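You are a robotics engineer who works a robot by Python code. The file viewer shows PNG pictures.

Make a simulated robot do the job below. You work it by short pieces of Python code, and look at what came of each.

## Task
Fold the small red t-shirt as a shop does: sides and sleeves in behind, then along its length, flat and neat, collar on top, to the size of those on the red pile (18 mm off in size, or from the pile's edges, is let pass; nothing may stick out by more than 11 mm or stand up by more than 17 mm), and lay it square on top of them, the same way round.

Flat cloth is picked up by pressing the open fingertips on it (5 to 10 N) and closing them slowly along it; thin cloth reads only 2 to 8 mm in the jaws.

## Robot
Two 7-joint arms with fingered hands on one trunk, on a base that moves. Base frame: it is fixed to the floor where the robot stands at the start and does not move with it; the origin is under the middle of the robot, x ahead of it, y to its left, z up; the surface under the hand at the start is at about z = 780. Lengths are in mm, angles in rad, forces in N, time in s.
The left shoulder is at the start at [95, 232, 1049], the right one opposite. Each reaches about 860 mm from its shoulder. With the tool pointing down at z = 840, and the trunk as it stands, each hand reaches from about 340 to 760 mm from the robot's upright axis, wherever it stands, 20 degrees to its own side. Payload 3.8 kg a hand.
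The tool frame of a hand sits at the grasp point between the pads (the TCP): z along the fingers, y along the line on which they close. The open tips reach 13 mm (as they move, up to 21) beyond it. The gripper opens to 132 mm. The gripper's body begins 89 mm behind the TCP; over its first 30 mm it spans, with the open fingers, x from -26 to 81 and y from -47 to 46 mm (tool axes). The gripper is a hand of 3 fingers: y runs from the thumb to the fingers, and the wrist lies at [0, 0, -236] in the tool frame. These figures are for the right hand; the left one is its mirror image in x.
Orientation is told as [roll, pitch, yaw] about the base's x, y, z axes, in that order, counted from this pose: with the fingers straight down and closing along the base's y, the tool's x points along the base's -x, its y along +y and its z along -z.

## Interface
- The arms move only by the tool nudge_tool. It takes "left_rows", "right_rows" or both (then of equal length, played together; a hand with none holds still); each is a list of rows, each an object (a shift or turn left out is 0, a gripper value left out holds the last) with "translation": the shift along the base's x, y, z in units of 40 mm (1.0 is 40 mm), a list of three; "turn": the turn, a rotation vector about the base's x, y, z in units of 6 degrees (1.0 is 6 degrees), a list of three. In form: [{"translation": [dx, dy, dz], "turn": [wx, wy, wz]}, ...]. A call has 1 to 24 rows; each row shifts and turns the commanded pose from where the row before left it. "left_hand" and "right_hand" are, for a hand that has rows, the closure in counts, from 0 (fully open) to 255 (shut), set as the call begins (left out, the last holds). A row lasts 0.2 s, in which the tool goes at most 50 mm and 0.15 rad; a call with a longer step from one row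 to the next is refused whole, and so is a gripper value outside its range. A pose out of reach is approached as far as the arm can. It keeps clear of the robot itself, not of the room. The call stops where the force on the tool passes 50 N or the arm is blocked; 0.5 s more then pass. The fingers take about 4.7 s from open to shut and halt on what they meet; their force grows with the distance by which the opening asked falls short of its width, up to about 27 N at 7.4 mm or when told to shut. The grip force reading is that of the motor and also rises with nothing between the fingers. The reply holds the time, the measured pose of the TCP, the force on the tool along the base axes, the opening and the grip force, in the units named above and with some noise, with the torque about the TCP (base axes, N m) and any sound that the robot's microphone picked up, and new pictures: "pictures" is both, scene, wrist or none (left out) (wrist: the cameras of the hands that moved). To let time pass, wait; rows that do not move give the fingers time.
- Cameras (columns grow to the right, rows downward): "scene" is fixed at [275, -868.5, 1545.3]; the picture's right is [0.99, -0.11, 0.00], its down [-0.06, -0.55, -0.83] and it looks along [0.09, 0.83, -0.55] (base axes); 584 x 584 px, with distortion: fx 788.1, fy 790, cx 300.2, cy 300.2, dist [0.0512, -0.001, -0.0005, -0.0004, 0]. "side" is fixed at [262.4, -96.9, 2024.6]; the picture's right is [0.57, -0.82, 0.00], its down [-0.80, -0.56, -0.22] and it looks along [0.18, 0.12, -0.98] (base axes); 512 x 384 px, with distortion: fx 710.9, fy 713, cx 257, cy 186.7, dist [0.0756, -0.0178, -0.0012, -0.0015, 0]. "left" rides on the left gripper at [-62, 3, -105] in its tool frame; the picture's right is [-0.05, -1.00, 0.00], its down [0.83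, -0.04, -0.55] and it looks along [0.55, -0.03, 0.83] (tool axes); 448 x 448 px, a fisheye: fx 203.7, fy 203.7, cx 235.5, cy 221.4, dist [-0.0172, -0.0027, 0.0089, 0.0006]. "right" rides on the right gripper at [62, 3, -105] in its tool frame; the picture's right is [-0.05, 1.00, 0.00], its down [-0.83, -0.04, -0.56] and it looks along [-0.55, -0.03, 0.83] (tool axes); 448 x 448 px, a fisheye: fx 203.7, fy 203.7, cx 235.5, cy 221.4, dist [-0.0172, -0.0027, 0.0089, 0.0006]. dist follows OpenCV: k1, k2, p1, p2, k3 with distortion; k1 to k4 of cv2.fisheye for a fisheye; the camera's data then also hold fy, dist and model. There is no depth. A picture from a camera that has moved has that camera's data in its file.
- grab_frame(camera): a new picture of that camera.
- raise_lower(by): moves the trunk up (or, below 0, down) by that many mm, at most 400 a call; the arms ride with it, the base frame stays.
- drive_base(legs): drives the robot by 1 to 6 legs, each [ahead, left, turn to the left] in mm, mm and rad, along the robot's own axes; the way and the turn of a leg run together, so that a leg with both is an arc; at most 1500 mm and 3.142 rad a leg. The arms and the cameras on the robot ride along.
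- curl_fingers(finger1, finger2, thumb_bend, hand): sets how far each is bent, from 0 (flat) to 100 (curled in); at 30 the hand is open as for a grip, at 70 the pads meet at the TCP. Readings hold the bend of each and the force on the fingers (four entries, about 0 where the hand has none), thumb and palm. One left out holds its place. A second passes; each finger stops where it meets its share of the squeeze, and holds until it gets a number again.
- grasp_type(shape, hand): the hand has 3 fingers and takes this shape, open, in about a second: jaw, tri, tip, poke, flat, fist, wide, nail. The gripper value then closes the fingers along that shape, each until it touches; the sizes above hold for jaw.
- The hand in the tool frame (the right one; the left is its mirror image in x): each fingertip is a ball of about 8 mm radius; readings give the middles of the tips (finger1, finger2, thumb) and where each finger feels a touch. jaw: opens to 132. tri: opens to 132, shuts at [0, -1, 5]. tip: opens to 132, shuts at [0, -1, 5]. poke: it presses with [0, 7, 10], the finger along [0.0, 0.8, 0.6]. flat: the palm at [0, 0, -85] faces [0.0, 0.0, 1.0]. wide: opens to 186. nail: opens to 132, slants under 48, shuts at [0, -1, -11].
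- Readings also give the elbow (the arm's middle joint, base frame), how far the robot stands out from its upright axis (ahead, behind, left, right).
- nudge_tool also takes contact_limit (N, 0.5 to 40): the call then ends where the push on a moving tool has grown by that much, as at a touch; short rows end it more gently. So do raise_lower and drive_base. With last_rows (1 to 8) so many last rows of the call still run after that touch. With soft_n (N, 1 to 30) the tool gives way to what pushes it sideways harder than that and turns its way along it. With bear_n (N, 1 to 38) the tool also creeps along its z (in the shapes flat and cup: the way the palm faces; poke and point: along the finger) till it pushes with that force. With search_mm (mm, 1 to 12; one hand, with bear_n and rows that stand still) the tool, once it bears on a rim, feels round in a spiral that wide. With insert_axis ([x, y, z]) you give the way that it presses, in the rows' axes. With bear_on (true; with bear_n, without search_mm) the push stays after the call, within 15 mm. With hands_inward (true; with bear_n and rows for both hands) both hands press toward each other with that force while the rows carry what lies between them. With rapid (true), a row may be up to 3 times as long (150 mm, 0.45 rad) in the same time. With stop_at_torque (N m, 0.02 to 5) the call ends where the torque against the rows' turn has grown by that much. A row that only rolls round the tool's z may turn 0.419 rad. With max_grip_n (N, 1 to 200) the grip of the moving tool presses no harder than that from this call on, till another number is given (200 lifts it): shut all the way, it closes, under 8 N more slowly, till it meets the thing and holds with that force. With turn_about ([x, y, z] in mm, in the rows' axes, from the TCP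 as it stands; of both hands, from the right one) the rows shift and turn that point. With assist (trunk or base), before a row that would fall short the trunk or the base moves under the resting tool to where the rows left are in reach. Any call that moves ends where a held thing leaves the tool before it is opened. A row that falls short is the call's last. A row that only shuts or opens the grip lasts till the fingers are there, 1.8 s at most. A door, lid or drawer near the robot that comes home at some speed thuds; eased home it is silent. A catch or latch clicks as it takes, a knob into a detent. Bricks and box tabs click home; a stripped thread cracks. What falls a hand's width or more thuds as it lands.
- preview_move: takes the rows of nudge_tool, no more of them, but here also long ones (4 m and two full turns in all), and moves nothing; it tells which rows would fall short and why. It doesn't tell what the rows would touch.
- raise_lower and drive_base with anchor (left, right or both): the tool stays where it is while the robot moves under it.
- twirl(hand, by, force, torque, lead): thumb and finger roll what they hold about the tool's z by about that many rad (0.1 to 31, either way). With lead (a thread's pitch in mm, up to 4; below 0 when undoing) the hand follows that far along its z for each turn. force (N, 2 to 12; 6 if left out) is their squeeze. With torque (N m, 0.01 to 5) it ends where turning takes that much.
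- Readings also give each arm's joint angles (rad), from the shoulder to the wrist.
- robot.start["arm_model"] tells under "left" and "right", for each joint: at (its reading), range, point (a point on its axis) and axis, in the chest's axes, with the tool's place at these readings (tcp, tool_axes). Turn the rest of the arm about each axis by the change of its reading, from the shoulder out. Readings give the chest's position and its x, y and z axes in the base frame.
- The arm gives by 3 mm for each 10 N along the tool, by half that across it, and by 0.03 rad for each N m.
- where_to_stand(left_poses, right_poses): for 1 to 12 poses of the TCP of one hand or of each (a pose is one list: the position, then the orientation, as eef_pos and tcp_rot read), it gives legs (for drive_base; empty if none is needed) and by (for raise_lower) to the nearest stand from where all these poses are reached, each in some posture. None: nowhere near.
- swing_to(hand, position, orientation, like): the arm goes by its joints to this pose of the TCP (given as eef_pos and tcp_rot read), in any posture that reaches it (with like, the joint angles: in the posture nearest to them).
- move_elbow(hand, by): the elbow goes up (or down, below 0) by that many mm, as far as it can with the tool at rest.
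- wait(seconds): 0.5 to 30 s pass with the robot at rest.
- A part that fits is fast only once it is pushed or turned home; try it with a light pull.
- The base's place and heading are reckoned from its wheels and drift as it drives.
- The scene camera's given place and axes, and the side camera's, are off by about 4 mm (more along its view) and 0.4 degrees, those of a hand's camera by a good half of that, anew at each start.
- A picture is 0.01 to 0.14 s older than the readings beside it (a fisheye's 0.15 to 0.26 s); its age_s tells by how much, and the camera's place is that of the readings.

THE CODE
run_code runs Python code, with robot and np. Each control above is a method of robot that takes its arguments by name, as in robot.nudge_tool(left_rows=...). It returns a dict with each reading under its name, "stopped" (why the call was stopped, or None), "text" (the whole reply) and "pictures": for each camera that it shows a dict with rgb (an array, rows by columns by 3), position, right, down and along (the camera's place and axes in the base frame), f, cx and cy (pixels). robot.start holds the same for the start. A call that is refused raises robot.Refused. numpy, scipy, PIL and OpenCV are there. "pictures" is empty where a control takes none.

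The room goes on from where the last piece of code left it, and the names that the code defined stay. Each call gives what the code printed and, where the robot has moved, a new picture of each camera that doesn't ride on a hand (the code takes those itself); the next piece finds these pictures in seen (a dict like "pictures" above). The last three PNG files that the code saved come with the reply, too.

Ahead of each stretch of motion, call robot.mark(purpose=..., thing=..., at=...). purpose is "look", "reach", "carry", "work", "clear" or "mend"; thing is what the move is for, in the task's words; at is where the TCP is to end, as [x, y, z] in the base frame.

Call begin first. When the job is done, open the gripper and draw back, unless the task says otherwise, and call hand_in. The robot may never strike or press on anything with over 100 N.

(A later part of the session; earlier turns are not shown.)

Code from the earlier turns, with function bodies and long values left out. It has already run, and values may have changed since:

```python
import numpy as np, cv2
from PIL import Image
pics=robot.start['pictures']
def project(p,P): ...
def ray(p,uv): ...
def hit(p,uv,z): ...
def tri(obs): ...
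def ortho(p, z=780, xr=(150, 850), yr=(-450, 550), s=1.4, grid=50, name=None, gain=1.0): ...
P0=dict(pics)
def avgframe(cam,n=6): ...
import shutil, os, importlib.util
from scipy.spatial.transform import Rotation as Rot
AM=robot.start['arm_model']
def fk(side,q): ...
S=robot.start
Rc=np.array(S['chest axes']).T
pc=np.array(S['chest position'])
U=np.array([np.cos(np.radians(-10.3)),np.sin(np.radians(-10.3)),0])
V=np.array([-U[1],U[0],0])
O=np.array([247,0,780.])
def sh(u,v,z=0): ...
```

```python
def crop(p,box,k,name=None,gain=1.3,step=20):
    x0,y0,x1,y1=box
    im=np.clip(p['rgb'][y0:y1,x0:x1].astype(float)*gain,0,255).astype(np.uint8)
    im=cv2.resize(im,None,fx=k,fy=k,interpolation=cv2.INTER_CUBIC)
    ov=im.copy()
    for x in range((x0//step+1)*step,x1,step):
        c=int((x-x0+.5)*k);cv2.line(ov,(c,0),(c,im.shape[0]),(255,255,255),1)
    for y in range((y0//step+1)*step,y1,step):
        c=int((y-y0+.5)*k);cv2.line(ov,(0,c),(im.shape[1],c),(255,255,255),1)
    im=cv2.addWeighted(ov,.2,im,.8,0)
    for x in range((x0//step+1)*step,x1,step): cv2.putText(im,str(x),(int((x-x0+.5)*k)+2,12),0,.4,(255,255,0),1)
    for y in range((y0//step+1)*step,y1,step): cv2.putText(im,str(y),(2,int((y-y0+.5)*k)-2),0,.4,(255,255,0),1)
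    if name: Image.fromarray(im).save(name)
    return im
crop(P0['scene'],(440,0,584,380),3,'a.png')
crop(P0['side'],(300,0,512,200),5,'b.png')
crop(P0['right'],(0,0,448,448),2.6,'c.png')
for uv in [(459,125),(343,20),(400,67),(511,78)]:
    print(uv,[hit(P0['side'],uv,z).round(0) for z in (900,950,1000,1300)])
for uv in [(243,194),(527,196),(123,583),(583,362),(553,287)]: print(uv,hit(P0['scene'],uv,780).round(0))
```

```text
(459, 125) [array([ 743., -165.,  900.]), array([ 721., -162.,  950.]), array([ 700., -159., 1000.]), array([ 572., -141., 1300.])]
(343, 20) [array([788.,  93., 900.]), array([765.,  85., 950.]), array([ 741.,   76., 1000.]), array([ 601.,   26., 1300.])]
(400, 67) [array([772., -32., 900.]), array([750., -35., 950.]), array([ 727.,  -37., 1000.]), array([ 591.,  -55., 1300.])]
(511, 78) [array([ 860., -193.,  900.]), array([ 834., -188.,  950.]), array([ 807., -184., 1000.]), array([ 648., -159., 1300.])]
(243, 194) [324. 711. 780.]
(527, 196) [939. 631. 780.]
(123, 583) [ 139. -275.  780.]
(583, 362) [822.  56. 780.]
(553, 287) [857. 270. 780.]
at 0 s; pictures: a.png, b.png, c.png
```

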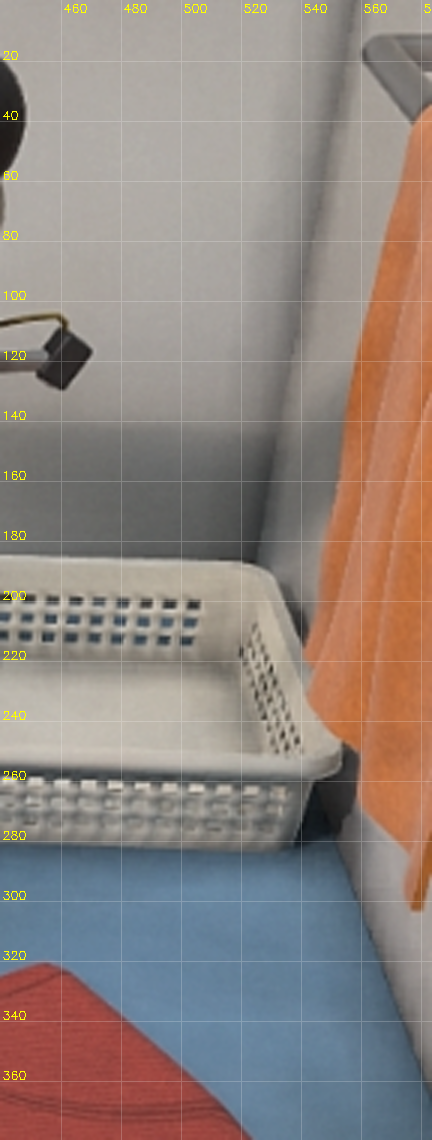

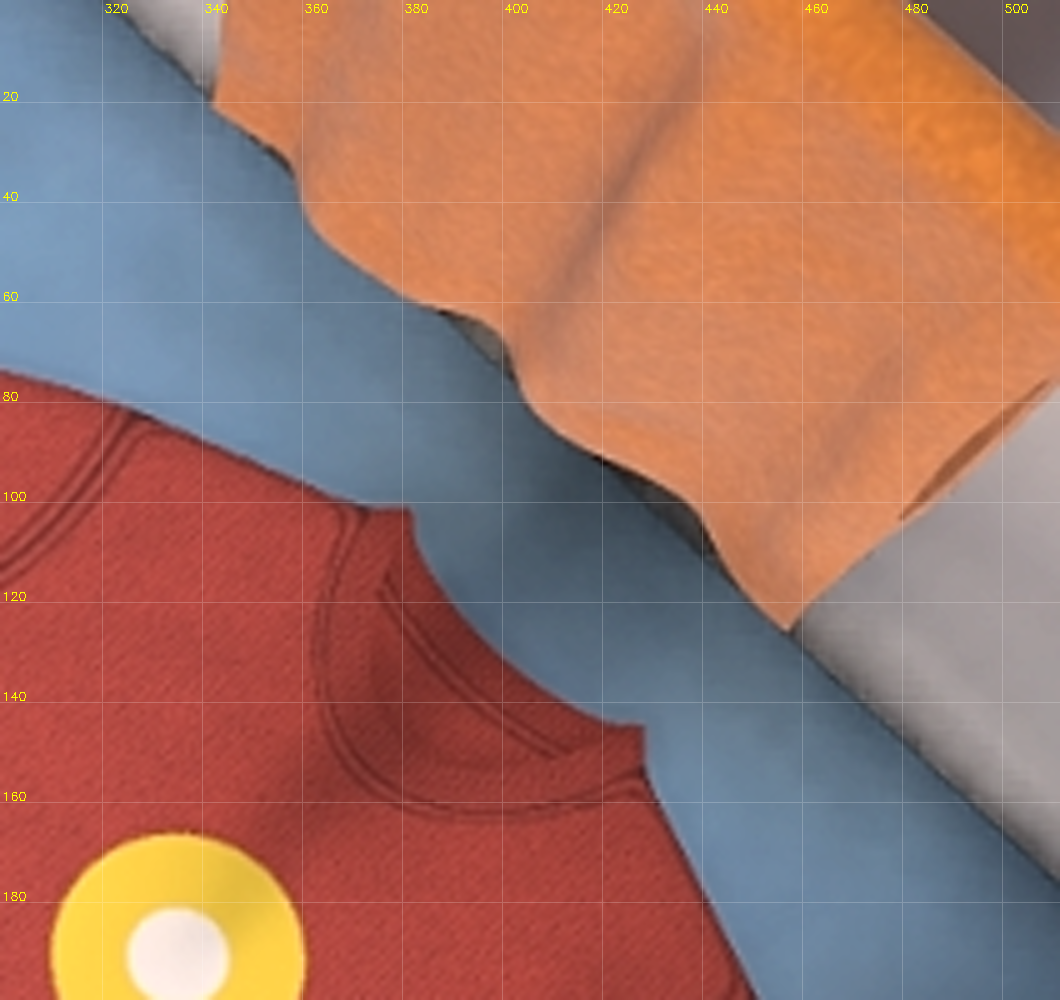

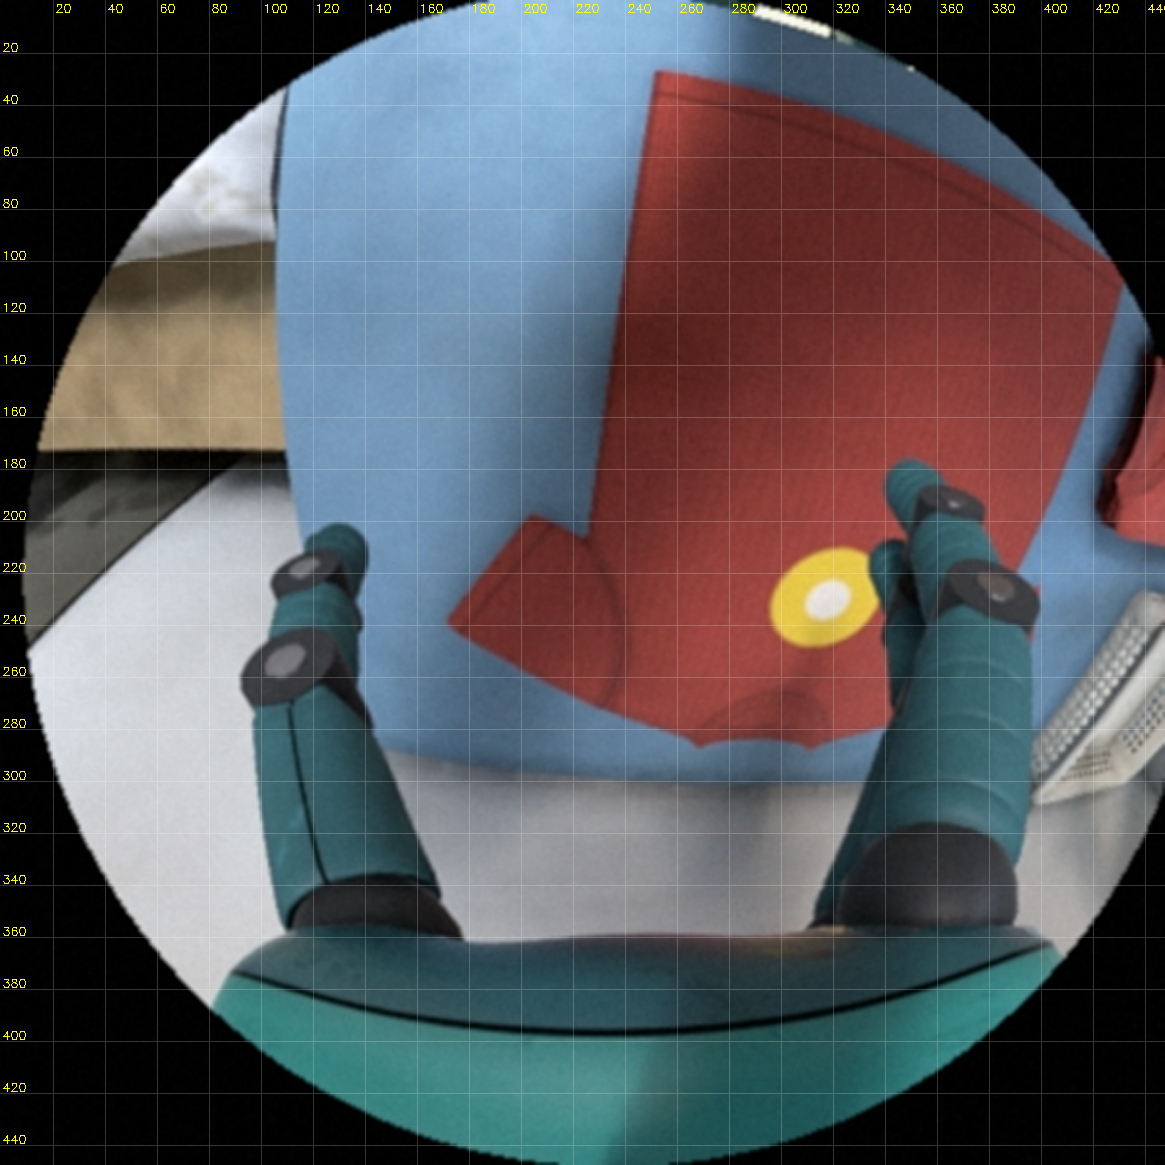

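```python
X,e=tri([(P0['side'],(342,20.5)),(P0['scene'],(542,232))]);print(X,e,(X-O)@U,(X-O)@V)
X,e=tri([(P0['side'],(457,126)),(P0['scene'],(576,303))]);print(X,e,(X-O)@U,(X-O)@V)
for uv in [(583,362),(553,287),(123,583),(243,194),(527,196)]:
    X=hit(P0['scene'],uv,780);print(uv,(X-O)@U,(X-O)@V)
for uv in [(459,126),(511,176),(320,0)]:
    X=hit(P0['side'],uv,780);print(uv,(X-O)@U,(X-O)@V)
# shirt frame ortho
def ortho2(p,z,Oo,A,B,ar,br,s=2,grid=50,name=None,gain=1.3):
    # up = +A, left = +B
    H=int((ar[1]-ar[0])*s);W=int((br[1]-br[0])*s)
    a=ar[1]-np.arange(H)/s;b=br[1]-np.arange(W)/s
    P=Oo[None,None]+a[:,None,None]*A+b[None,:,None]*B;P[...,2]=z
    uv=project(p,P).astype(np.float32)
    im=cv2.remap(p['rgb'],uv[...,0],uv[...,1],cv2.INTER_CUBIC)
    im=np.clip(im.astype(float)*gain,0,255).astype(np.uint8)
    if grid:
        ov=im.copy()
        xs=range(int(np.ceil(ar[0]/grid))*grid,ar[1]+1,grid);ys=range(int(np.ceil(br[0]/grid))*grid,br[1]+1,grid)
        for x in xs: r=int(round((ar[1]-x)*s));cv2.line(ov,(0,r),(W,r),(255,255,255),1)
        for y in ys: c=int(round((br[1]-y)*s));cv2.line(ov,(c,0),(c,H),(255,255,255),1)
        im=cv2.addWeighted(ov,0.25,im,0.75,0)
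        for x in xs: cv2.putText(im,str(x),(2,int(round((ar[1]-x)*s))-2),0,0.45,(255,255,0),1)
        for y in ys: cv2.putText(im,str(y),(int(round((br[1]-y)*s))+2,12),0,0.45,(255,255,0),1)
    if name: Image.fromarray(im).save(name)
    return im
ortho2(P0['side'],782,O,U,V,(-80,600),(-420,520),s=1.6,name='a.png')
ortho2(P0['right'],782,O,U,V,(-80,600),(-420,520),s=1.6,name='b.png')
ortho2(P0['left'],782,O,U,V,(-80,600),(-420,520),s=1.6,name='c.png')
```

```text
[ 730.77818822   77.03303574 1006.18387308] [np.float64(5.751620885337576), np.float64(5.751620885337693)] 462.2084436411299 162.29226296913177
[ 675.17953786 -154.35101872 1042.34716993] [np.float64(3.544752539290394), np.float64(3.544752539290497)] 448.8777449037706 -75.3042080705323
(583, 362) 555.868261577538 157.96365617992947
(553, 287) 552.2340094548857 375.1696913027289
(123, 583) -57.403261368192084 -290.2209108235924
(243, 194) -51.62573872590824 713.0503402583399
(527, 196) 567.7224173514861 744.09389393173
(459, 126) 567.5214470101847 -73.45038567068808
(511, 176) 563.4205922820274 -200.43040696268696
(320, 0) 565.5330109236228 277.3835140910045
at 0 s; pictures: a.png, b.png, c.png
```

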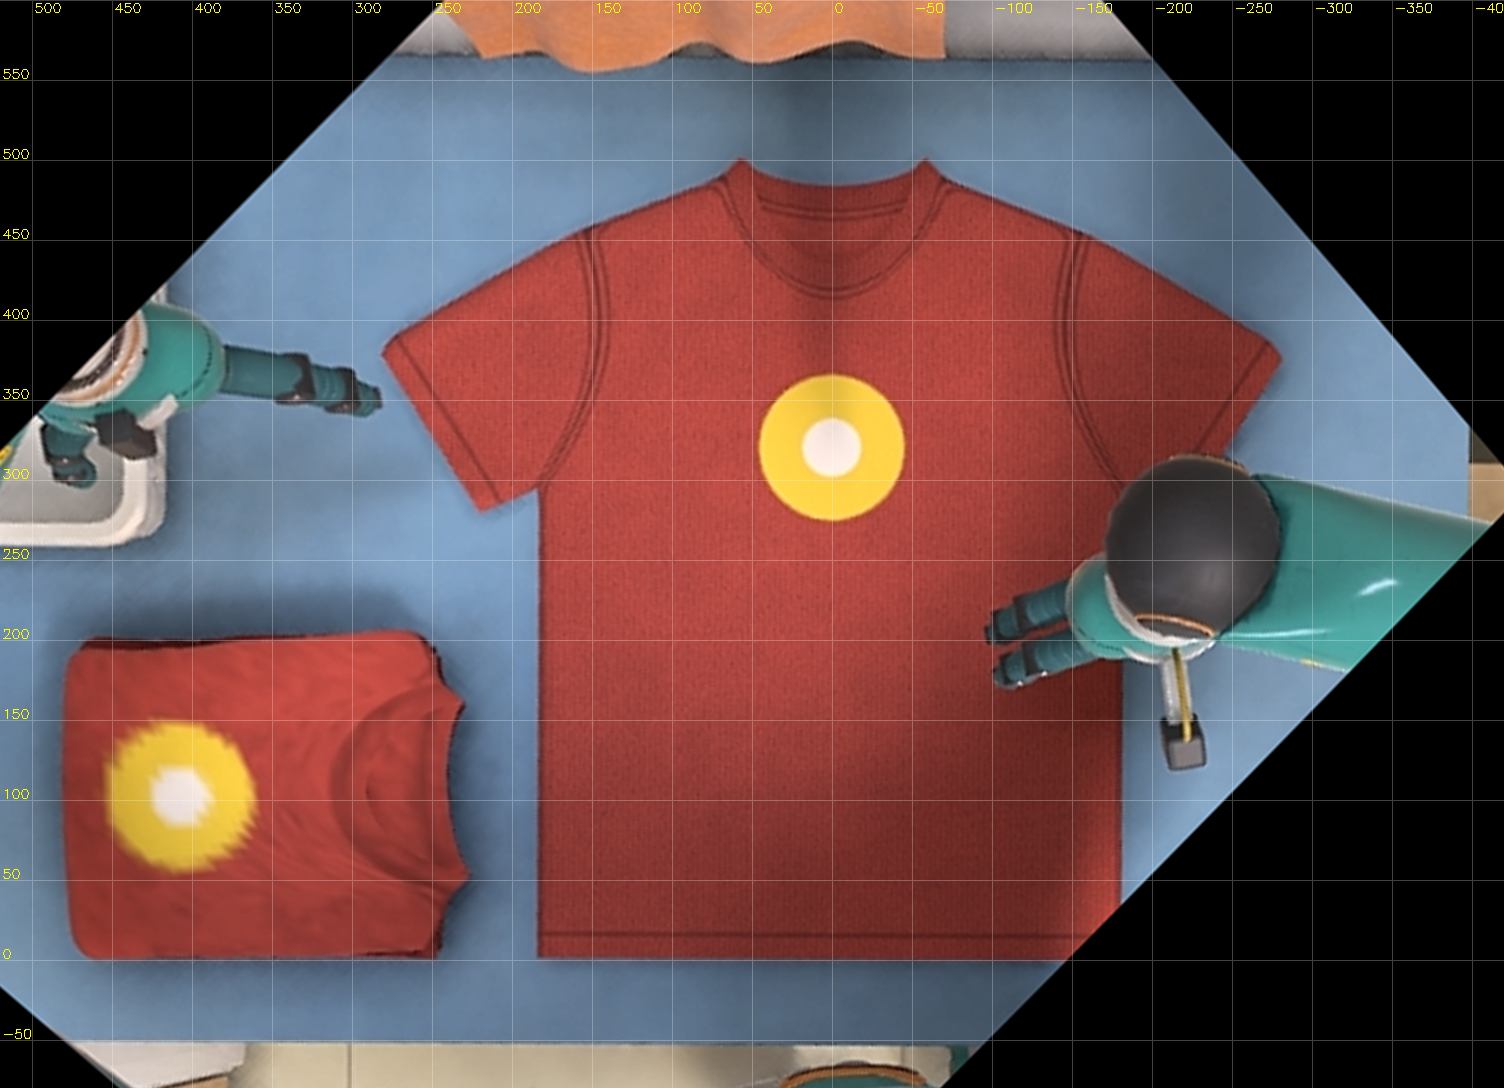

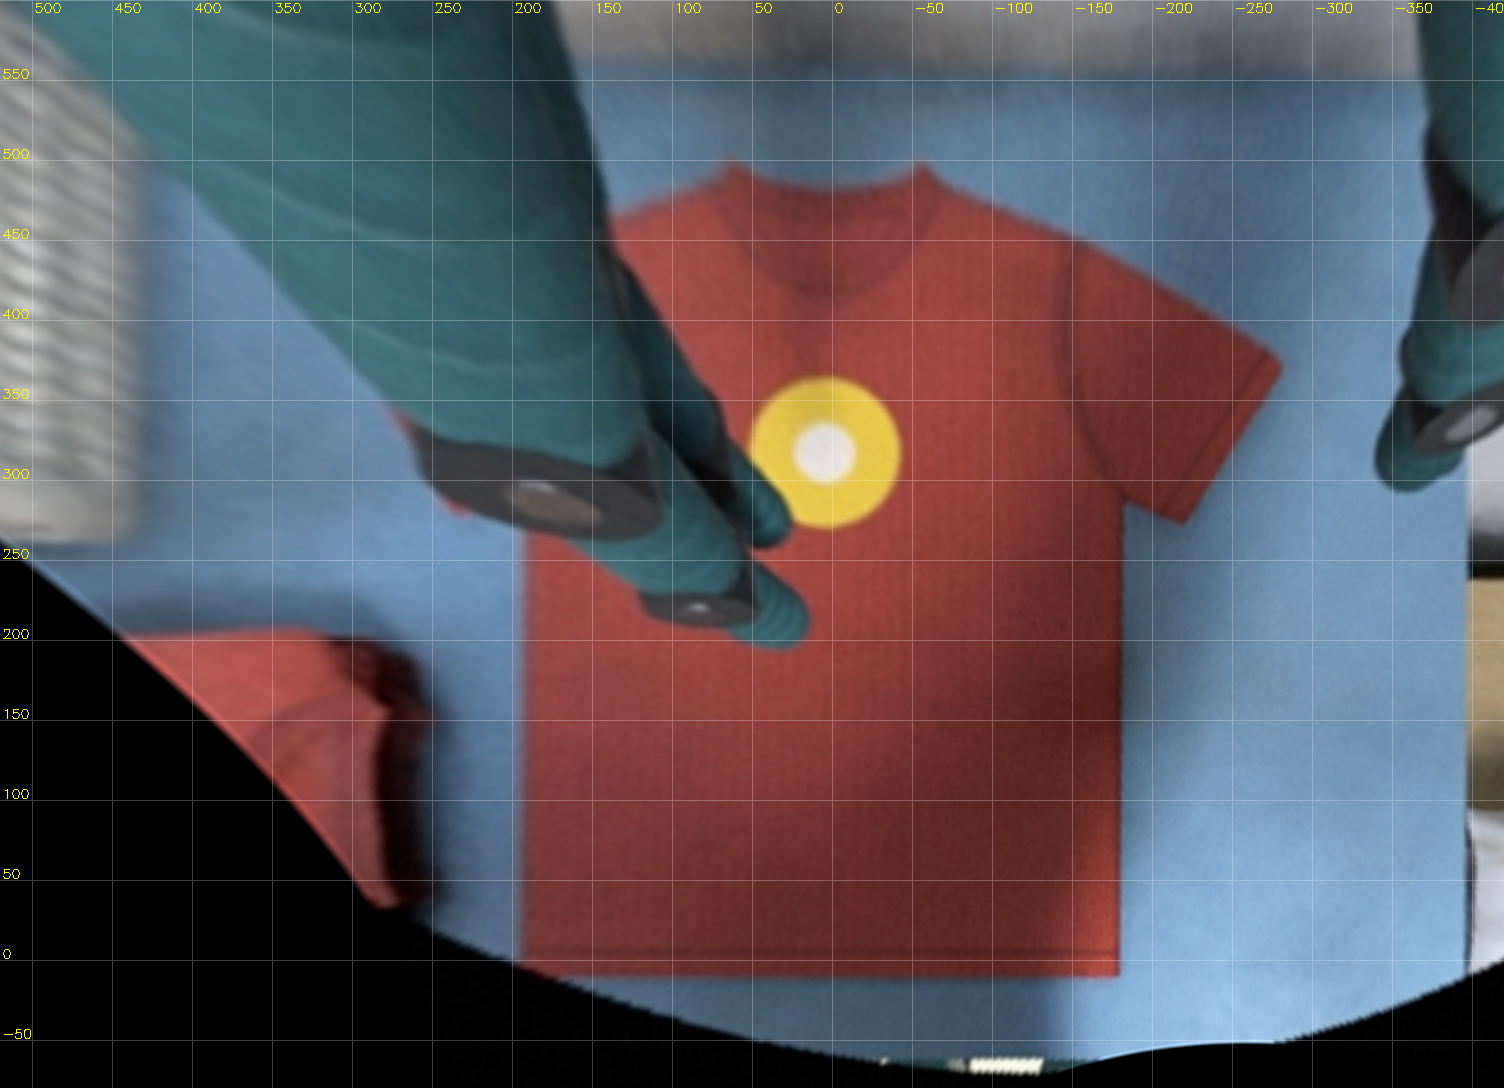

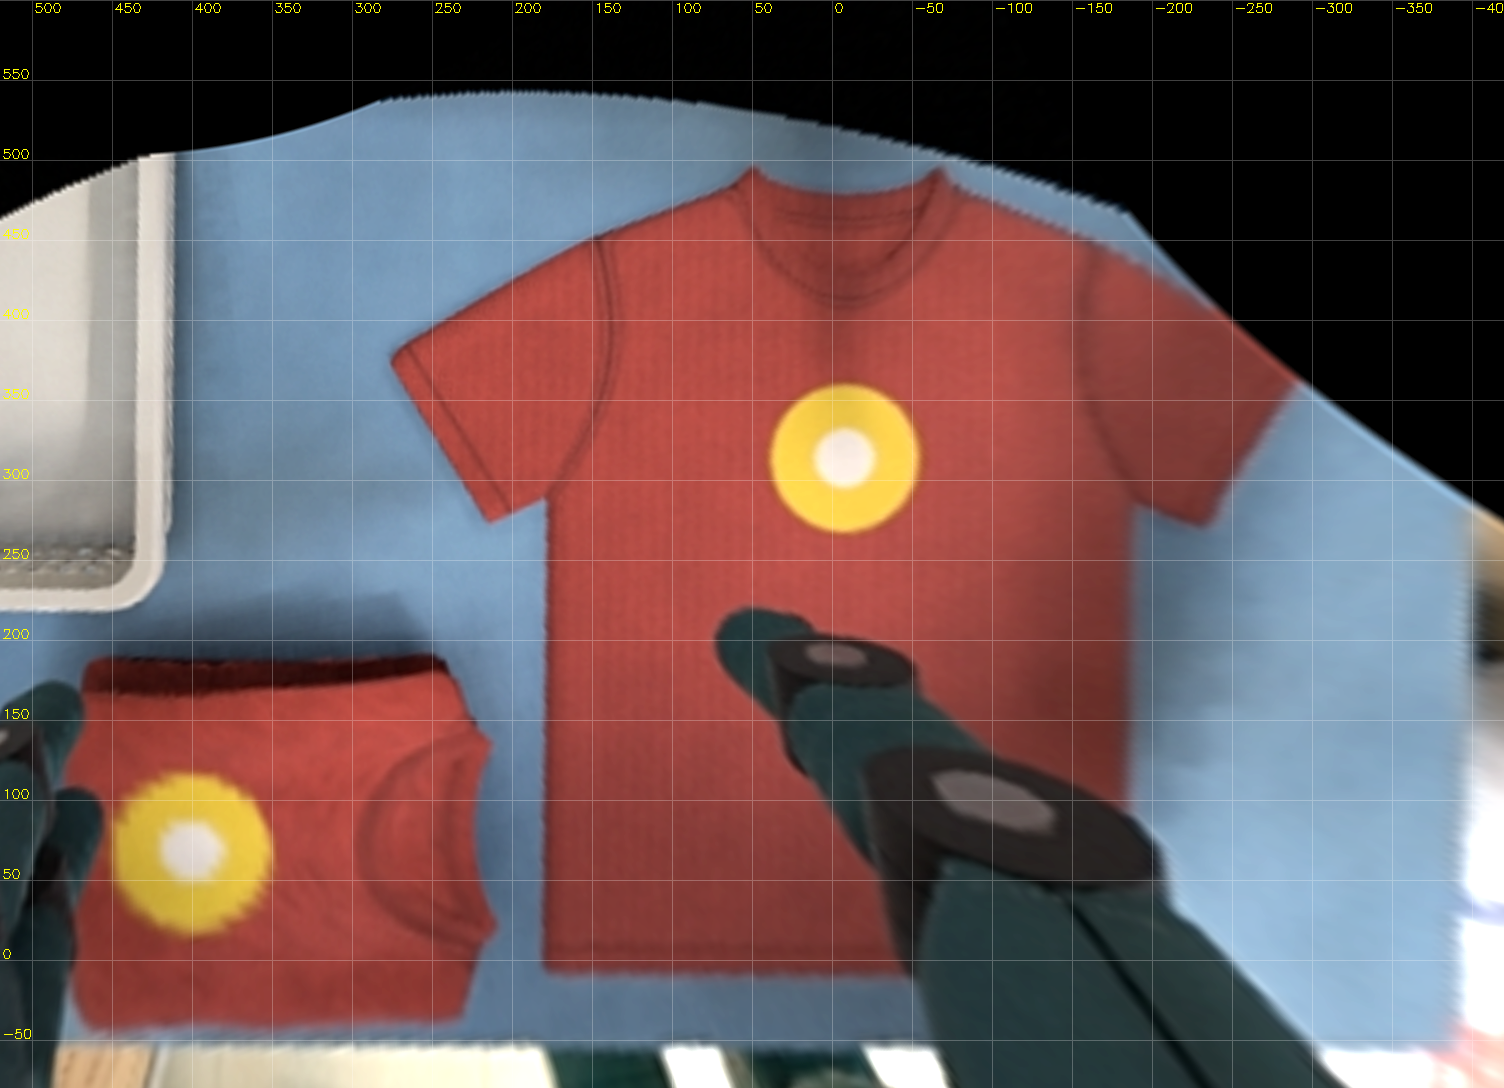

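```python
R0=np.diag([-1.,1,-1]);Z=np.array([0,0,1.])
def rv(ax,deg): return Rot.from_rotvec(np.array(ax,float)*np.radians(deg)).as_matrix()
def rpy2R(r): return Rot.from_euler('xyz',r).as_matrix()@R0
def R2rpy(R): return Rot.from_matrix(R@R0).as_euler('xyz')
def ori(yaw,lu=0,lv=0):
    # yaw (deg, table frame); lu, lv: wrist leans toward +U / +V by that many degrees
    return Rot.from_rotvec(np.radians(lu)*V-np.radians(lv)*U).as_matrix()@rv(Z,yaw-10.3)@R0
ST=dict(robot.start)
def cur(s): return np.array(ST[s+'_eef_pos'],float),rpy2R(ST[s+'_tcp_rot'])
def mkrows(start,poses):
    rows=[];p,R=start
    for q,Q in poses:
        rows.append({'translation':[float(x) for x in (q-p)/40],'turn':[float(x) for x in np.degrees(Rot.from_matrix(Q@R.T).as_rotvec())/6]});p,R=q,Q
    return rows
def tobase(pose,b):
    Rb=rv(Z,b[2]);return Rb.T@(pose[0]-np.array([b[0],b[1],0])),Rb.T@pose[1]
def prev(L,Rr,b=(0,0,0),skip=0):
    kw={}
    if L: kw['left_rows']=mkrows(cur('left'),[x if i<skip else tobase(x,b) for i,x in enumerate(L)])
    if Rr: kw['right_rows']=mkrows(cur('right'),[x if i<skip else tobase(x,b) for i,x in enumerate(Rr)])
    return robot.preview_move(**kw)
def ridge(cu,cv,h,ang,half=216):
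    d=np.cos(np.radians(ang))*U+np.sin(np.radians(ang))*V;c=sh(cu,cv,h);return c-half*d,c+half*d
def plan1(yl,u0=190):
    L=[(sh(200,120,180),ori(yl/2)),(sh(20,-98,70),ori(yl)),(sh(20,-98,13),ori(yl))]
    Rr=[(sh(300,-190,150),ori(90,-8)),(sh(440,-98,60),ori(180,-15)),(sh(452,-98,13),ori(180,-15))]
    for cu,cv,h,ang,lean in [(236,-80,60,0,0),(225,-50,180,-20,0),(225,-50,300,-50,10),(230,-50,385,-90,25),(u0+200,-50,200,-90,30),(u0+10,-50,15,-90,30)]:
        a,b=ridge(cu,cv,h,ang)
        L.append((a,ori(yl+ang,-lean)));Rr.append((b,ori(180+ang,-max(lean,15))))
    return L,Rr
for yl in (0,180):
  for b in [(0,0,0),(-80,-60,12)]:
    L,Rr=plan1(yl);r=prev(L,Rr,b);print(yl,b,r['text']);print()
print(r.keys())
ortho(P0['left'],z=0,xr=(-1200,600),yr=(-1000,1100),s=.55,grid=200,name='a.png')
```

```text
0 (0, 0, 0) right hand would fall short: row 9 (row 9: joint 4 at its end (1 is at the shoulder); short by 85.0 mm and 0.0 rad; the last pose is in reach with the trunk moved by 50.0 mm; with assist the robot looks for a place from which the rows are in reach)
left fingertips at the last pose, as now bent (base frame): [[537.0, 104.0, 828.0], [541.0, 127.0, 828.0], [411.0, 139.0, 754.0]]
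right fingertips at the last pose, as now bent (base frame): [[333.0, -298.0, 754.0], [338.0, -274.0, 754.0], [462.0, -309.0, 829.0]]

0 (-80, -60, 12) right hand would fall short: row 9 (row 9: joint 3, 4 at its end (1 is at the shoulder); short by 34.0 mm and 0.0 rad; another posture of the arm reaches the last pose; with assist the robot looks for a place from which the rows are in reach)
left fingertips at the last pose, as now bent (base frame): [[637.0, 32.0, 828.0], [646.0, 54.0, 828.0], [522.0, 92.0, 754.0]]
right fingertips at the last pose, as now bent (base frame): [[355.0, -319.0, 754.0], [364.0, -297.0, 754.0], [478.0, -357.0, 829.0]]

180 (0, 0, 0) left hand would fall short: row 2, 3, 4, 5 (row 2: joint 1, 7 at its end (1 is at the shoulder); short by 32.0 mm and 0.157 rad; another posture of the arm reaches the last pose; with assist the robot looks for a place from which the rows are in reach)
right hand would fall short: row 9 (row 9: joint 4 at its end (1 is at the shoulder); short by 85.0 mm and 0.0 rad; the last pose is in reach with the trunk moved by 50.0 mm; with assist the robot looks for a place from which the rows are in reach)
left fingertips at the last pose, as now bent (base frame): [[415.0, 150.0, 754.0], [411.0, 127.0, 754.0], [539.0, 116.0, 829.0]]
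right fingertips at the last pose, as now bent (base frame): [[333.0, -298.0, 754.0], [338.0, -274.0, 754.0], [462.0, -309.0, 829.0]]

180 (-80, -60, 12) right hand would fall short: row 9 (row 9: joint 3, 4 at its end (1 is at the shoulder); short by 34.0 mm and 0.0 rad; another posture of the arm reaches the last pose; with assist the robot looks for a place from which the rows are in reach)
left fingertips at the last pose, as now bent (base frame): [[528.0, 103.0, 754.0], [519.0, 81.0, 754.0], [642.0, 43.0, 829.0]]
right fingertips at the last pose, as now bent (base frame): [[355.0, -319.0, 754.0], [364.0, -297.0, 754.0], [478.0, -357.0, 829.0]]

dict_keys(['stopped', 'text', 'right hand would fall short', 'left fingertips at the last pose, as now bent (base frame)', 'right fingertips at the last pose, as now bent (base frame)', 'pictures'])
at 0 s; pictures: scene, side, a.png
```

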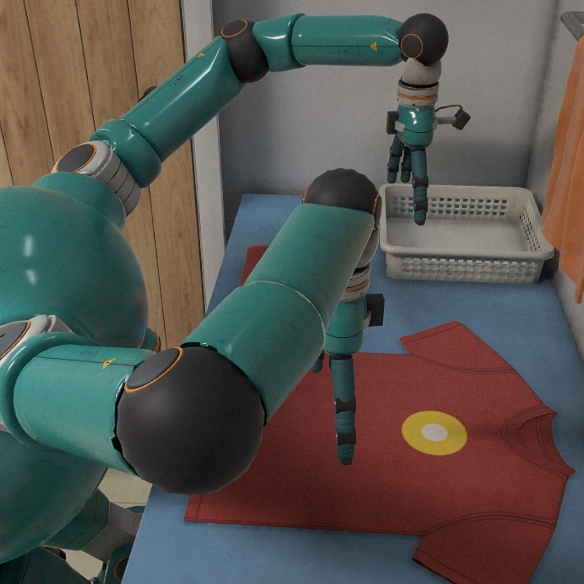

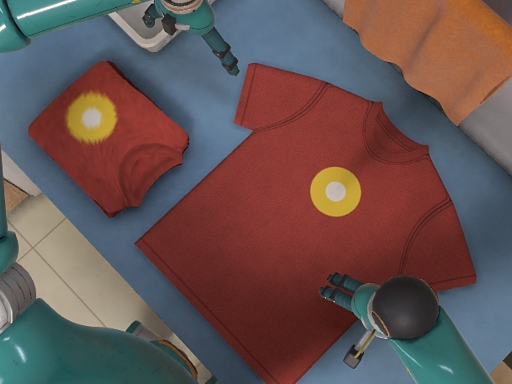

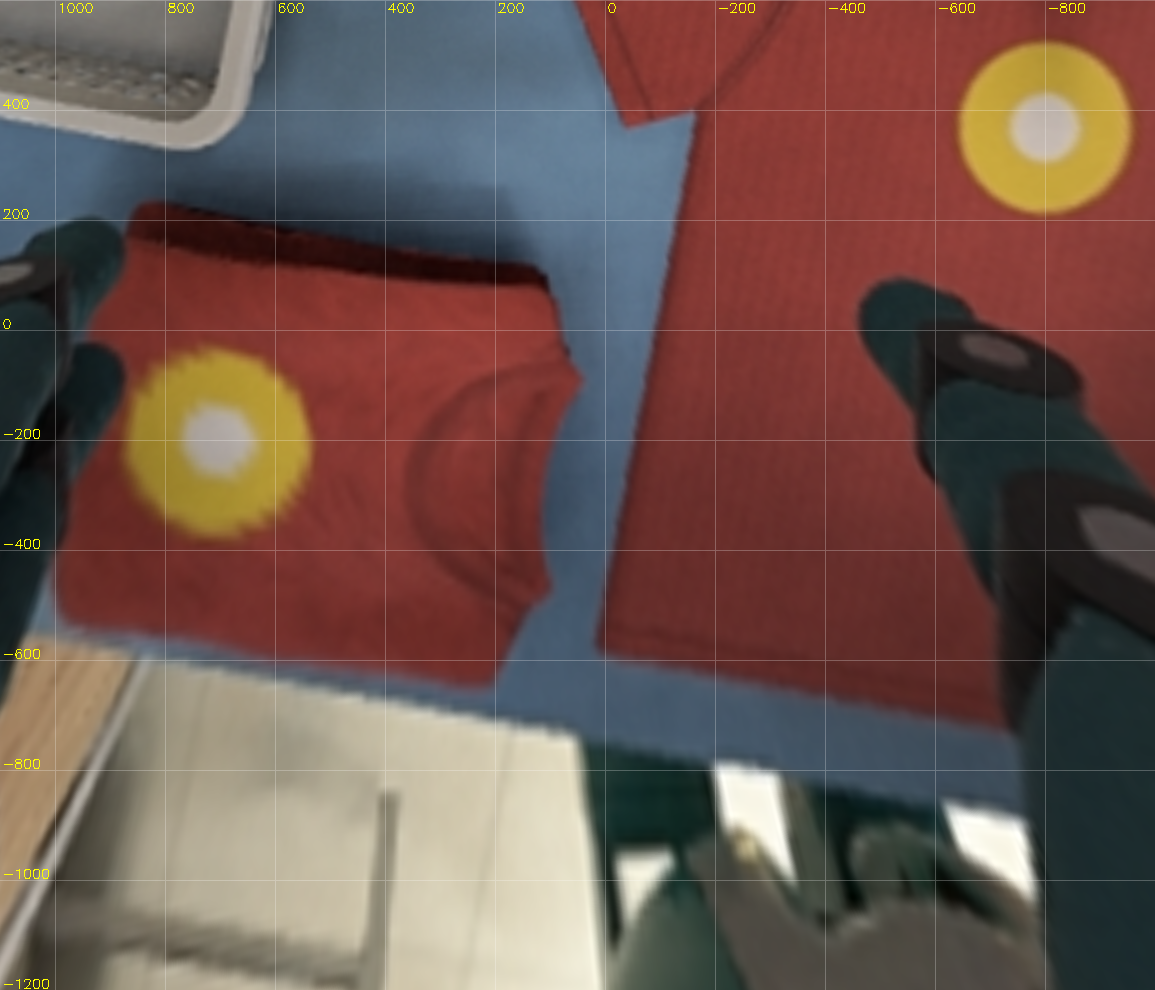

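```python
def plan1(yl,u0=205,ln=25,cvf=-45):
    L=[(sh(200,120,180),ori(yl/2)),(sh(22,-99,80),ori(yl)),(sh(22,-99,13),ori(yl))]
    Rr=[(sh(300,-190,150),ori(90,-6)),(sh(425,-99,80),ori(180,-11)),(sh(442,-99,13),ori(180,-11))]
    for cu,cv,h,ang,lean in [(232,-85,60,0,0),(225,-60,180,-20,0),(230,-50,300,-50,10),(250,cvf,385,-90,25),(u0+195,cvf,200,-90,30),(u0+100,cvf,100,-90,ln),(u0+15,cvf,15,-90,ln),(u0-25,cvf,30,-90,ln)]:
        a,b=ridge(cu,cv,h,ang,210)
        L.append((a,ori(yl+ang,-lean)));Rr.append((b,ori(180+ang,-max(lean,11))))
    L+=[(sh(230,60,90),ori(135)),(sh(u0+25,-70,13),ori(180,-4)),(sh(u0+25,-70,280),ori(180,-4))]
    Rr+=[(sh(300,-200,90),ori(135)),(sh(u0+170,-70,13),ori(180,4)),(sh(u0+170,-70,280),ori(180,4))]
    return L,Rr
for b in [(-80,-60,12),(-100,-30,12),(-100,0,15),(-120,-40,15),(-110,-60,8),(-130,-60,12)]:
    L,Rr=plan1(180);r=prev(L,Rr,b);print(b,[l for l in r['text'].split('\n') if 'fingertips' not in l]);print()
```

```text
(-80, -60, 12) ['right hand would fall short: row 11 (row 11: joint 4 at its end (1 is at the shoulder); short by 29.0 mm and 0.0 rad; another posture of the arm reaches the last pose; with assist the robot looks for a place from which the rows are in reach)']

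(-100, -30, 12) ['left hand would fall short: row 8, 14 (row 8: the arm is stretched; short by 24.0 mm and 0.017 rad; no clear posture reaches the last pose from here; it does with the base 71.0 mm ahead and -71.0 to the left; it does with the tool turned by [-0.489, -0.209, -0.017] rad about the base axes; with assist the robot looks for a place from which the rows are in reach)', 'right hand would fall short: row 14 (row 14: the arm is stretched; short by 34.0 mm and 0.0 rad; no clear posture reaches the last pose from here; it does with the base 100.0 mm ahead and 0.0 to the left; it does with the tool turned by [0.209, -0.489, -0.017] rad about the base axes; with assist the robot looks for a place from which the rows are in reach)']

(-100, 0, 15) ['left hand would fall short: row 8, 14 (row 8: the arm is stretched; short by 84.0 mm and 0.035 rad; no clear posture reaches the last pose from here; it does with the base 0.0 mm ahead and -200.0 to the left; it does with the tool turned by [-0.489, -0.175, -0.017] rad about the base axes; with assist the robot looks for a place from which the rows are in reach)', 'right hand would fall short: row 11 (row 11: joint 4 at its end (1 is at the shoulder); short by 8.0 mm and 0.0 rad; another posture of the arm reaches the last pose; with assist the robot looks for a place from which the rows are in reach)']

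(-120, -40, 15) ['left hand would fall short: row 8, 9, 14 (row 8: the arm is stretched; short by 140.0 mm and 0.052 rad; no clear posture reaches the last pose from here; it does with the base 71.0 mm ahead and -71.0 to the left; it does with the tool turned by [-0.489, -0.175, -0.017] rad about the base axes; with assist the robot looks for a place from which the rows are in reach)', 'right hand would fall short: row 14 (row 14: the arm is stretched; short by 63.0 mm and 0.0 rad; no clear posture reaches the last pose from here; it does with the base 100.0 mm ahead and 0.0 to the left; it does with the tool turned by [0.175, -0.489, -0.017] rad about the base axes; with assist the robot looks for a place from which the rows are in reach)']

(-110, -60, 8) ['left hand would fall short: row 14 (row 14: the arm would meet the other arm; short by 60.0 mm and 0.0 rad; another posture of the arm reaches the last pose; with assist the robot looks for a place from which the rows are in reach)', 'right hand would fall short: row 14 (row 14: the arm is stretched; short by 156.0 mm and 0.0 rad; no clear posture reaches the last pose from here; it does with the base 100.0 mm ahead and 0.0 to the left; it does with the tool turned by [0.227, -0.471, -0.017] rad about the base axes; with assist the robot looks for a place from which the rows are in reach)']

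(-130, -60, 12) ['left hand would fall short: row 8, 9, 14 (row 8: the arm is stretched; short by 113.0 mm and 0.035 rad; no clear posture reaches the last pose from here; it does with the base 71.0 mm ahead and -71.0 to the left; it does with the tool turned by [-0.192, -0.489, 0.0] rad about the base axes; with assist the robot looks for a place from which the rows are in reach)', 'right hand would fall short: row 14 (row 14: the arm is stretched; short by 178.0 mm and 0.0 rad; no clear posture reaches the last pose from here; it does with the base 100.0 mm ahead and 0.0 to the left; it does with the tool turned by [0.209, -0.489, -0.017] rad about the base axes; with assist the robot looks for a place from which the rows are in reach)']
at 0 s; pictures: scene, side
```

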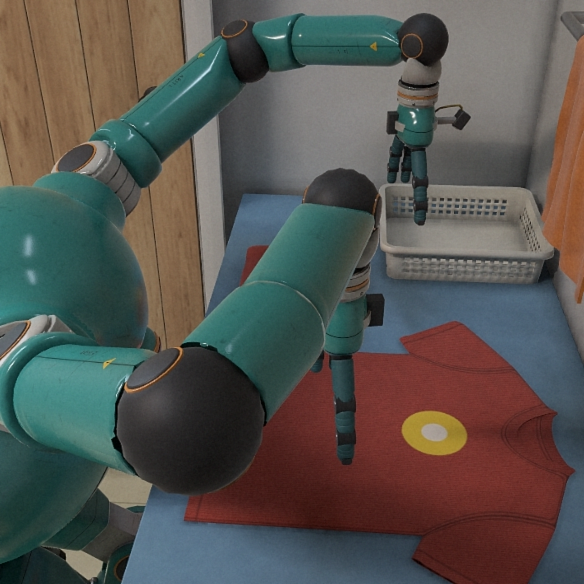

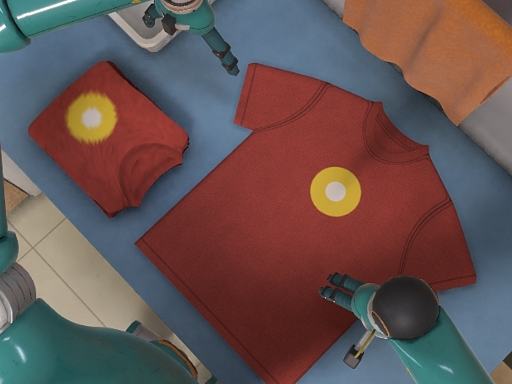

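```python
for b,u0 in [((-80,-60,6),205),((-80,-60,3),205),((-70,-60,3),205),((-80,-30,6),205),((-70,-20,5),205),((-80,-100,5),205)]:
    L,Rr=plan1(180,u0=u0,ln=20)
    a,c=ridge(u0+215,-45,200,-90,210);L[7]=(a,ori(90,-30));Rr[7]=(c,ori(90,-30))
    r=prev(L,Rr,b);print(b,[l[:150] for l in r['text'].split('\n') if 'fingertips' not in l]);print()
```

```text
(-80, -60, 6) ['left hand would fall short: row 14 (row 14: the arm would meet the other arm; short by 25.0 mm and 0.0 rad; another posture of the arm reaches the las', 'right hand would fall short: row 14 (row 14: the arm is stretched; short by 67.0 mm and 0.0 rad; no clear posture reaches the last pose from here; it ']

(-80, -60, 3) ['right hand would fall short: row 14 (row 14: the arm is stretched; short by 118.0 mm and 0.0 rad; no clear posture reaches the last pose from here; it']

(-70, -60, 3) ['left hand would fall short: row 14 (row 14: the arm would meet the other arm; short by 17.0 mm and 0.0 rad; another posture of the arm reaches the las', 'right hand would fall short: row 14 (row 14: the arm is stretched; short by 78.0 mm and 0.0 rad; no clear posture reaches the last pose from here; it ']

(-80, -30, 6) ['left hand would fall short: row 14 (row 14: the arm would meet the other arm; short by 7.0 mm and 0.0 rad; another posture of the arm reaches the last', 'right hand would fall short: row 14 (row 14: the arm is stretched; short by 45.0 mm and 0.0 rad; no clear posture reaches the last pose from here; it ']

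(-70, -20, 5) ['right hand would fall short: row 14 (row 14: the arm is stretched; short by 27.0 mm and 0.0 rad; no clear posture reaches the last pose from here; it ']

(-80, -100, 5) ['right hand would fall short: row 14 (row 14: the arm is stretched; short by 122.0 mm and 0.0 rad; no clear posture reaches the last pose from here; it']
at 0 s; pictures: scene, side
```

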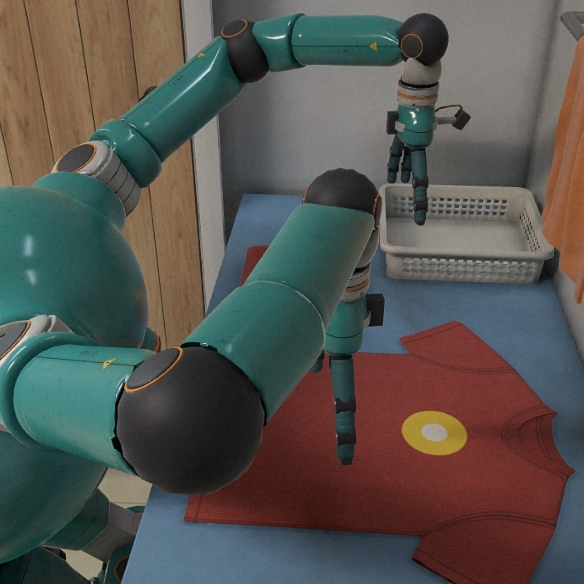

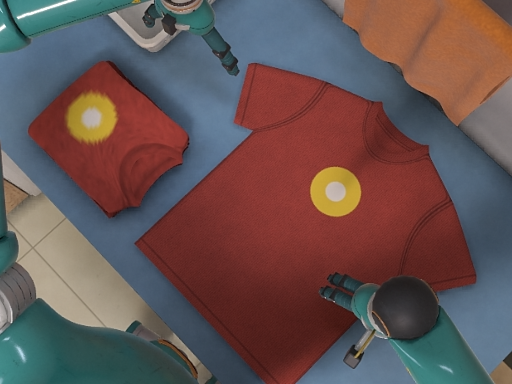

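```python
from scipy.optimize import least_squares
from scipy import ndimage as ndi
def feat(im):
    f=im.astype(np.float32)+1;s=f.sum(2);r=f[...,0]/s;g=f[...,1]/s;b=f[...,2]/s
    return r,g,b,s
AR=(-80,600);BR=(-420,520)
OI={c:ortho2(P0[c],782,O,U,V,AR,BR,s=2,grid=0,gain=1) for c in P0}
def redness(im):
    r,g,b,s=feat(im);return np.clip((r-b+0.1)/0.4,0,1).astype(np.float32)
def yel(im):
    r,g,b,s=feat(im);return np.clip((g-0.22)/0.2,0,1).astype(np.float32)
keys={'hemL':(1,184),'collL':(500,58),'collR':(500,-58),'pitL':(295,184),'slL1':(379,281),'slL2':(281,219),'slR1':(376,-281),'logo':(320,0)}
vis={'scene':['collL','collR','pitL','slL1','slL2','logo'],'left':['hemL','collL','collR','pitL','slL1','slL2','logo'],'right':['collL','collR','slR1','logo']}
init={'scene':(-10,-17),'left':(-7,-7),'right':(-2,4)}
obs=[]
def px(u,v): return int(round((AR[1]-u)*2)),int(round((BR[1]-v)*2))
for k,(u,v) in keys.items():
    obs.append(('side',k,project(P0['side'],sh(u,v,2))))
    for c in vis:
        if k not in vis[c]: continue
        fn=yel if k=='logo' else redness; w=104 if k=='logo' else 44
        r,cc=px(u,v);T=fn(OI['side'])[r-w:r+w+1,cc-w:cc+w+1]
        r2,c2=px(u+init[c][0],v+init[c][1]);m=22
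        I=fn(OI[c])[r2-w-m:r2+w+m+1,c2-w-m:c2+w+m+1]
        res=cv2.matchTemplate(I,T,cv2.TM_CCOEFF_NORMED);j=np.unravel_index(res.argmax(),res.shape)
        uu=AR[1]-(r2+j[0]-m)/2;vv=BR[1]-(c2+j[1]-m)/2
        print(c,k,uu-u,vv-v,res.max().round(2));obs.append((c,k,project(P0[c],sh(uu,vv,2))))
# by eye
for c,k,uv in [('right','hemR',(-10,-179)),('right','slR2',(274,-220)),('right','pitR',(287,-182)),('left','slR2',(270,-234)),('left','pitR',(283,-189))]:
    obs.append((c,k,project(P0[c],sh(*uv,2))))
for k,(row,col) in {'hemR':(903,1040),'slR2':(530,1162),'pitR':(498,1116)}.items():
    obs.append(('scene',k,project(P0['scene'],np.array([850-row/1.4,550-col/1.4,780]))))
keys.update({'hemR':(0,-181),'slR2':(278,-219),'pitR':(293,-182)})
cams=['side','scene','left','right'];kn=list(keys)
def adj(p,d):
    q=dict(p);R=Rot.from_rotvec(np.radians(d[3:])).as_matrix();q['position']=p['position']+d[:3]
    for a in ('right','down','along'): q[a]=R@p[a]
    return q
def resid(x):
    out=[];C={c:adj(P0[c],x[6*i:6*i+6]) for i,c in enumerate(cams)};z=x[24]
    for c,k,uv in obs:
        j=25+2*kn.index(k);out+=list((project(C[c],sh(x[j],x[j+1],z))-uv)/0.5)
    for i,c in enumerate(cams):
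        sp,sa=(3.5,0.3) if i<2 else (3,0.3)
        out+=list(x[6*i:6*i+3]/sp)+list(x[6*i+3:6*i+6]/sa)
    out.append((z-3)/3);return np.array(out)
x0=np.r_[np.zeros(24),2,np.array([keys[k] for k in kn],float).ravel()]
sol=least_squares(resid,x0,loss='soft_l1',f_scale=2);x=sol.x
CAL={c:x[6*i:6*i+6] for i,c in enumerate(cams)}
print({c:CAL[c].round(2) for c in cams},x[24]);print({k:x[25+2*i:27+2*i].round(1) for i,k in enumerate(kn)});print(np.std(resid(x)[:2*len(obs)])*.5)
```

```text
left hemL -9.0 -4.5 0.99
scene collL -10.5 -24.0 1.0
left collL -5.5 -7.0 1.0
right collL -3.0 3.0 0.97
scene collR -9.5 -21.5 0.97
left collR -7.0 -6.5 0.98
right collR -5.0 1.5 0.98
scene pitL -8.0 -26.5 0.99
left pitL -6.0 -5.0 1.0
scene slL1 -12.0 -26.0 0.99
left slL1 -5.5 -5.5 1.0
scene slL2 -9.0 -22.5 0.99
left slL2 -6.5 -5.5 1.0
right slR1 -6.5 0.5 0.99
scene logo -8.0 -20.0 1.0
left logo -6.5 -8.0 0.99
right logo -3.0 4.0 0.85
{'side': array([-1.35, -0.56,  1.31, -0.09,  0.12, -0.04]), 'scene': array([-1.08,  4.4 ,  1.7 ,  0.39, -0.28, -0.17]), 'left': array([ 0.41,  0.53, -0.4 ,  0.09, -0.27,  0.28]), 'right': array([ 1.38, -3.24, -2.14, -0.33, -0.2 ,  0.04])} 3.2543148322325703
{'hemL': array([ -2.2, 180.6]), 'collL': array([496.6,  54. ]), 'collR': array([496.6, -61.9]), 'pitL': array([291.9, 180.3]), 'slL1': array([374.7, 277.4]), 'slL2': array([277.2, 215.7]), 'slR1': array([ 372.1, -284.4]), 'logo': array([316.8,  -3.1]), 'hemR': array([  -4.9, -184. ]), 'slR2': array([ 274.5, -223.5]), 'pitR': array([ 289.9, -186.2])}
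0.35927146319545744
at 0 s; pictures: none, as the robot has not moved
```

```python
from scipy.interpolate import PchipInterpolator
def upd(r):
    for k,v in r.items():
        if k not in('pictures','text'): ST[k]=v
    return r
def pose(w): return sh(w[0],w[1],w[2]),ori(w[3],w[4],w[5])
def vec(s,yawref=None):
    p,R=cur(s);d=p-O;zt=-R[:,2]
    ax=np.cross(Z,zt);n=np.linalg.norm(ax);a=np.arctan2(n,zt[2]);rvv=ax/max(n,1e-9)*a
    Ry=Rot.from_rotvec(-rvv).as_matrix()@R@R0;yaw=np.degrees(np.arctan2(Ry[1,0],Ry[0,0]))+10.3
    ref=YREF[s] if yawref is None else yawref
    yaw=(yaw-ref+180)%360-180+ref
    return np.array([d@U,d@V,d[2],yaw,np.degrees(rvv@V),-np.degrees(rvv@U)])
YREF={'left':0,'right':0}
def show(r=None):
    if r is not None: print('t',r.get('time_s'),'stopped',r['stopped'],[l for l in r['text'].split('\n') if 'short' in l or 'sound' in l or 'heard' in l])
    for s in('left','right'):
        F=np.array(ST[s+'_contact_force']);print(s,vec(s).round(1),'F(u,v,z)',np.round([F@U,F@V,F[2]],1),'w',ST[s+'_width'],'g',ST[s+'_grasp_force'],'ff',ST[s+'_finger forces'],'tips',ST[s+'_fingertips'])
def path(s,way,n,ease=True,ts=None):
    W=np.array([vec(s)]+[list(w) for w in way],float)
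    t=np.linspace(0,1,len(W)) if ts is None else np.array([0]+list(ts))
    f=PchipInterpolator(t,W,axis=0) if len(W)>2 else (lambda x:W[0]+np.outer(x,W[1]-W[0]))
    x=np.arange(1,n+1)/n
    if ease:
        sp=np.minimum(1,np.minimum(np.arange(1,n+1),np.arange(n,0,-1))/2.5);x=np.cumsum(sp)/sp.sum()
    return f(x)
def go(L=None,R=None,n=10,pre=False,ease=True,ts=None,**kw):
    a={};ends={}
    for s,way in(('left',L),('right',R)):
        if way is None: continue
        W=path(s,way,n,ease,ts);a[s+'_rows']=mkrows(cur(s),[pose(w) for w in W]);ends[s]=W[-1]
    if pre:
        for k,rows in a.items(): print(k,'max step',max(np.linalg.norm(x['translation']) for x in rows)*40,max(np.linalg.norm(x['turn']) for x in rows)*6)
        print(robot.preview_move(**a)['text']);return
    r=upd(robot.nudge_tool(**a,**kw))
    for s in ends: YREF[s]=ends[s][3]
    show(r);return r
def cam(c,n=4):
    p=avgframe(c,n)
    return adj(p,CAL[c]) if c in('side','scene') else p
def mk(purpose,thing,w): robot.mark(purpose=purpose,thing=thing,at=[float(round(x)) for x in sh(*w[:3])])
mk('reach','the small red t-shirt, at hem and shoulder on the side fold line',(19,-102,20))
r=upd(robot.drive_base(legs=[[-76,-19,0.089]]));show(r);print(ST['robot x, y, heading'],ST['chest position'])
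WL=[(120,40,160,100,0,0),(19,-102,80,180,0,0)];WR=[(270,-140,150,100,-6,1),(420,-102,80,180,-11,2.5)]
go(WL,WR,24,pre=True)
```

```text
t 1.4 stopped None []
left [ 1.721e+02  3.046e+02  2.277e+02  1.520e+01 -1.000e-01 -0.000e+00] F(u,v,z) [-0.3 -0.2  0.3] w 131.9 g 0.0 ff [0.0, 0.0, 0.0, 0.0, 0.0, 0.0] tips [[-12.8, 73.9, 4.2], [11.8, 73.9, 4.6], [-0.1, -74.7, 4.4]]
right [ 1.140e+02 -1.808e+02  2.025e+02  1.510e+01 -1.000e-01 -6.000e-01] F(u,v,z) [0.1 0.  0.2] w 131.9 g 0.1 ff [0.0, 0.1, 0.0, 0.0, 0.0, 0.0] tips [[11.9, 73.9, 4.7], [-11.8, 73.9, 5.3], [-0.3, -74.9, 3.9]]
[-76.9, -22.1, 0.084] [-26.9, -18.4, 1035.1]
left_rows max step 28.581260172362203 7.725740767970884
right_rows max step 15.226811997705031 7.757146844680524
every row is in reach
left fingertips at the last pose, as now bent (base frame): [[223.0, -174.0, 855.0], [247.0, -179.0, 855.0], [261.0, -30.0, 856.0]]
right fingertips at the last pose, as now bent (base frame): [[642.0, -250.0, 860.0], [618.0, -246.0, 856.0], [657.0, -102.0, 853.0]]
at 1 s; pictures: scene, side
```

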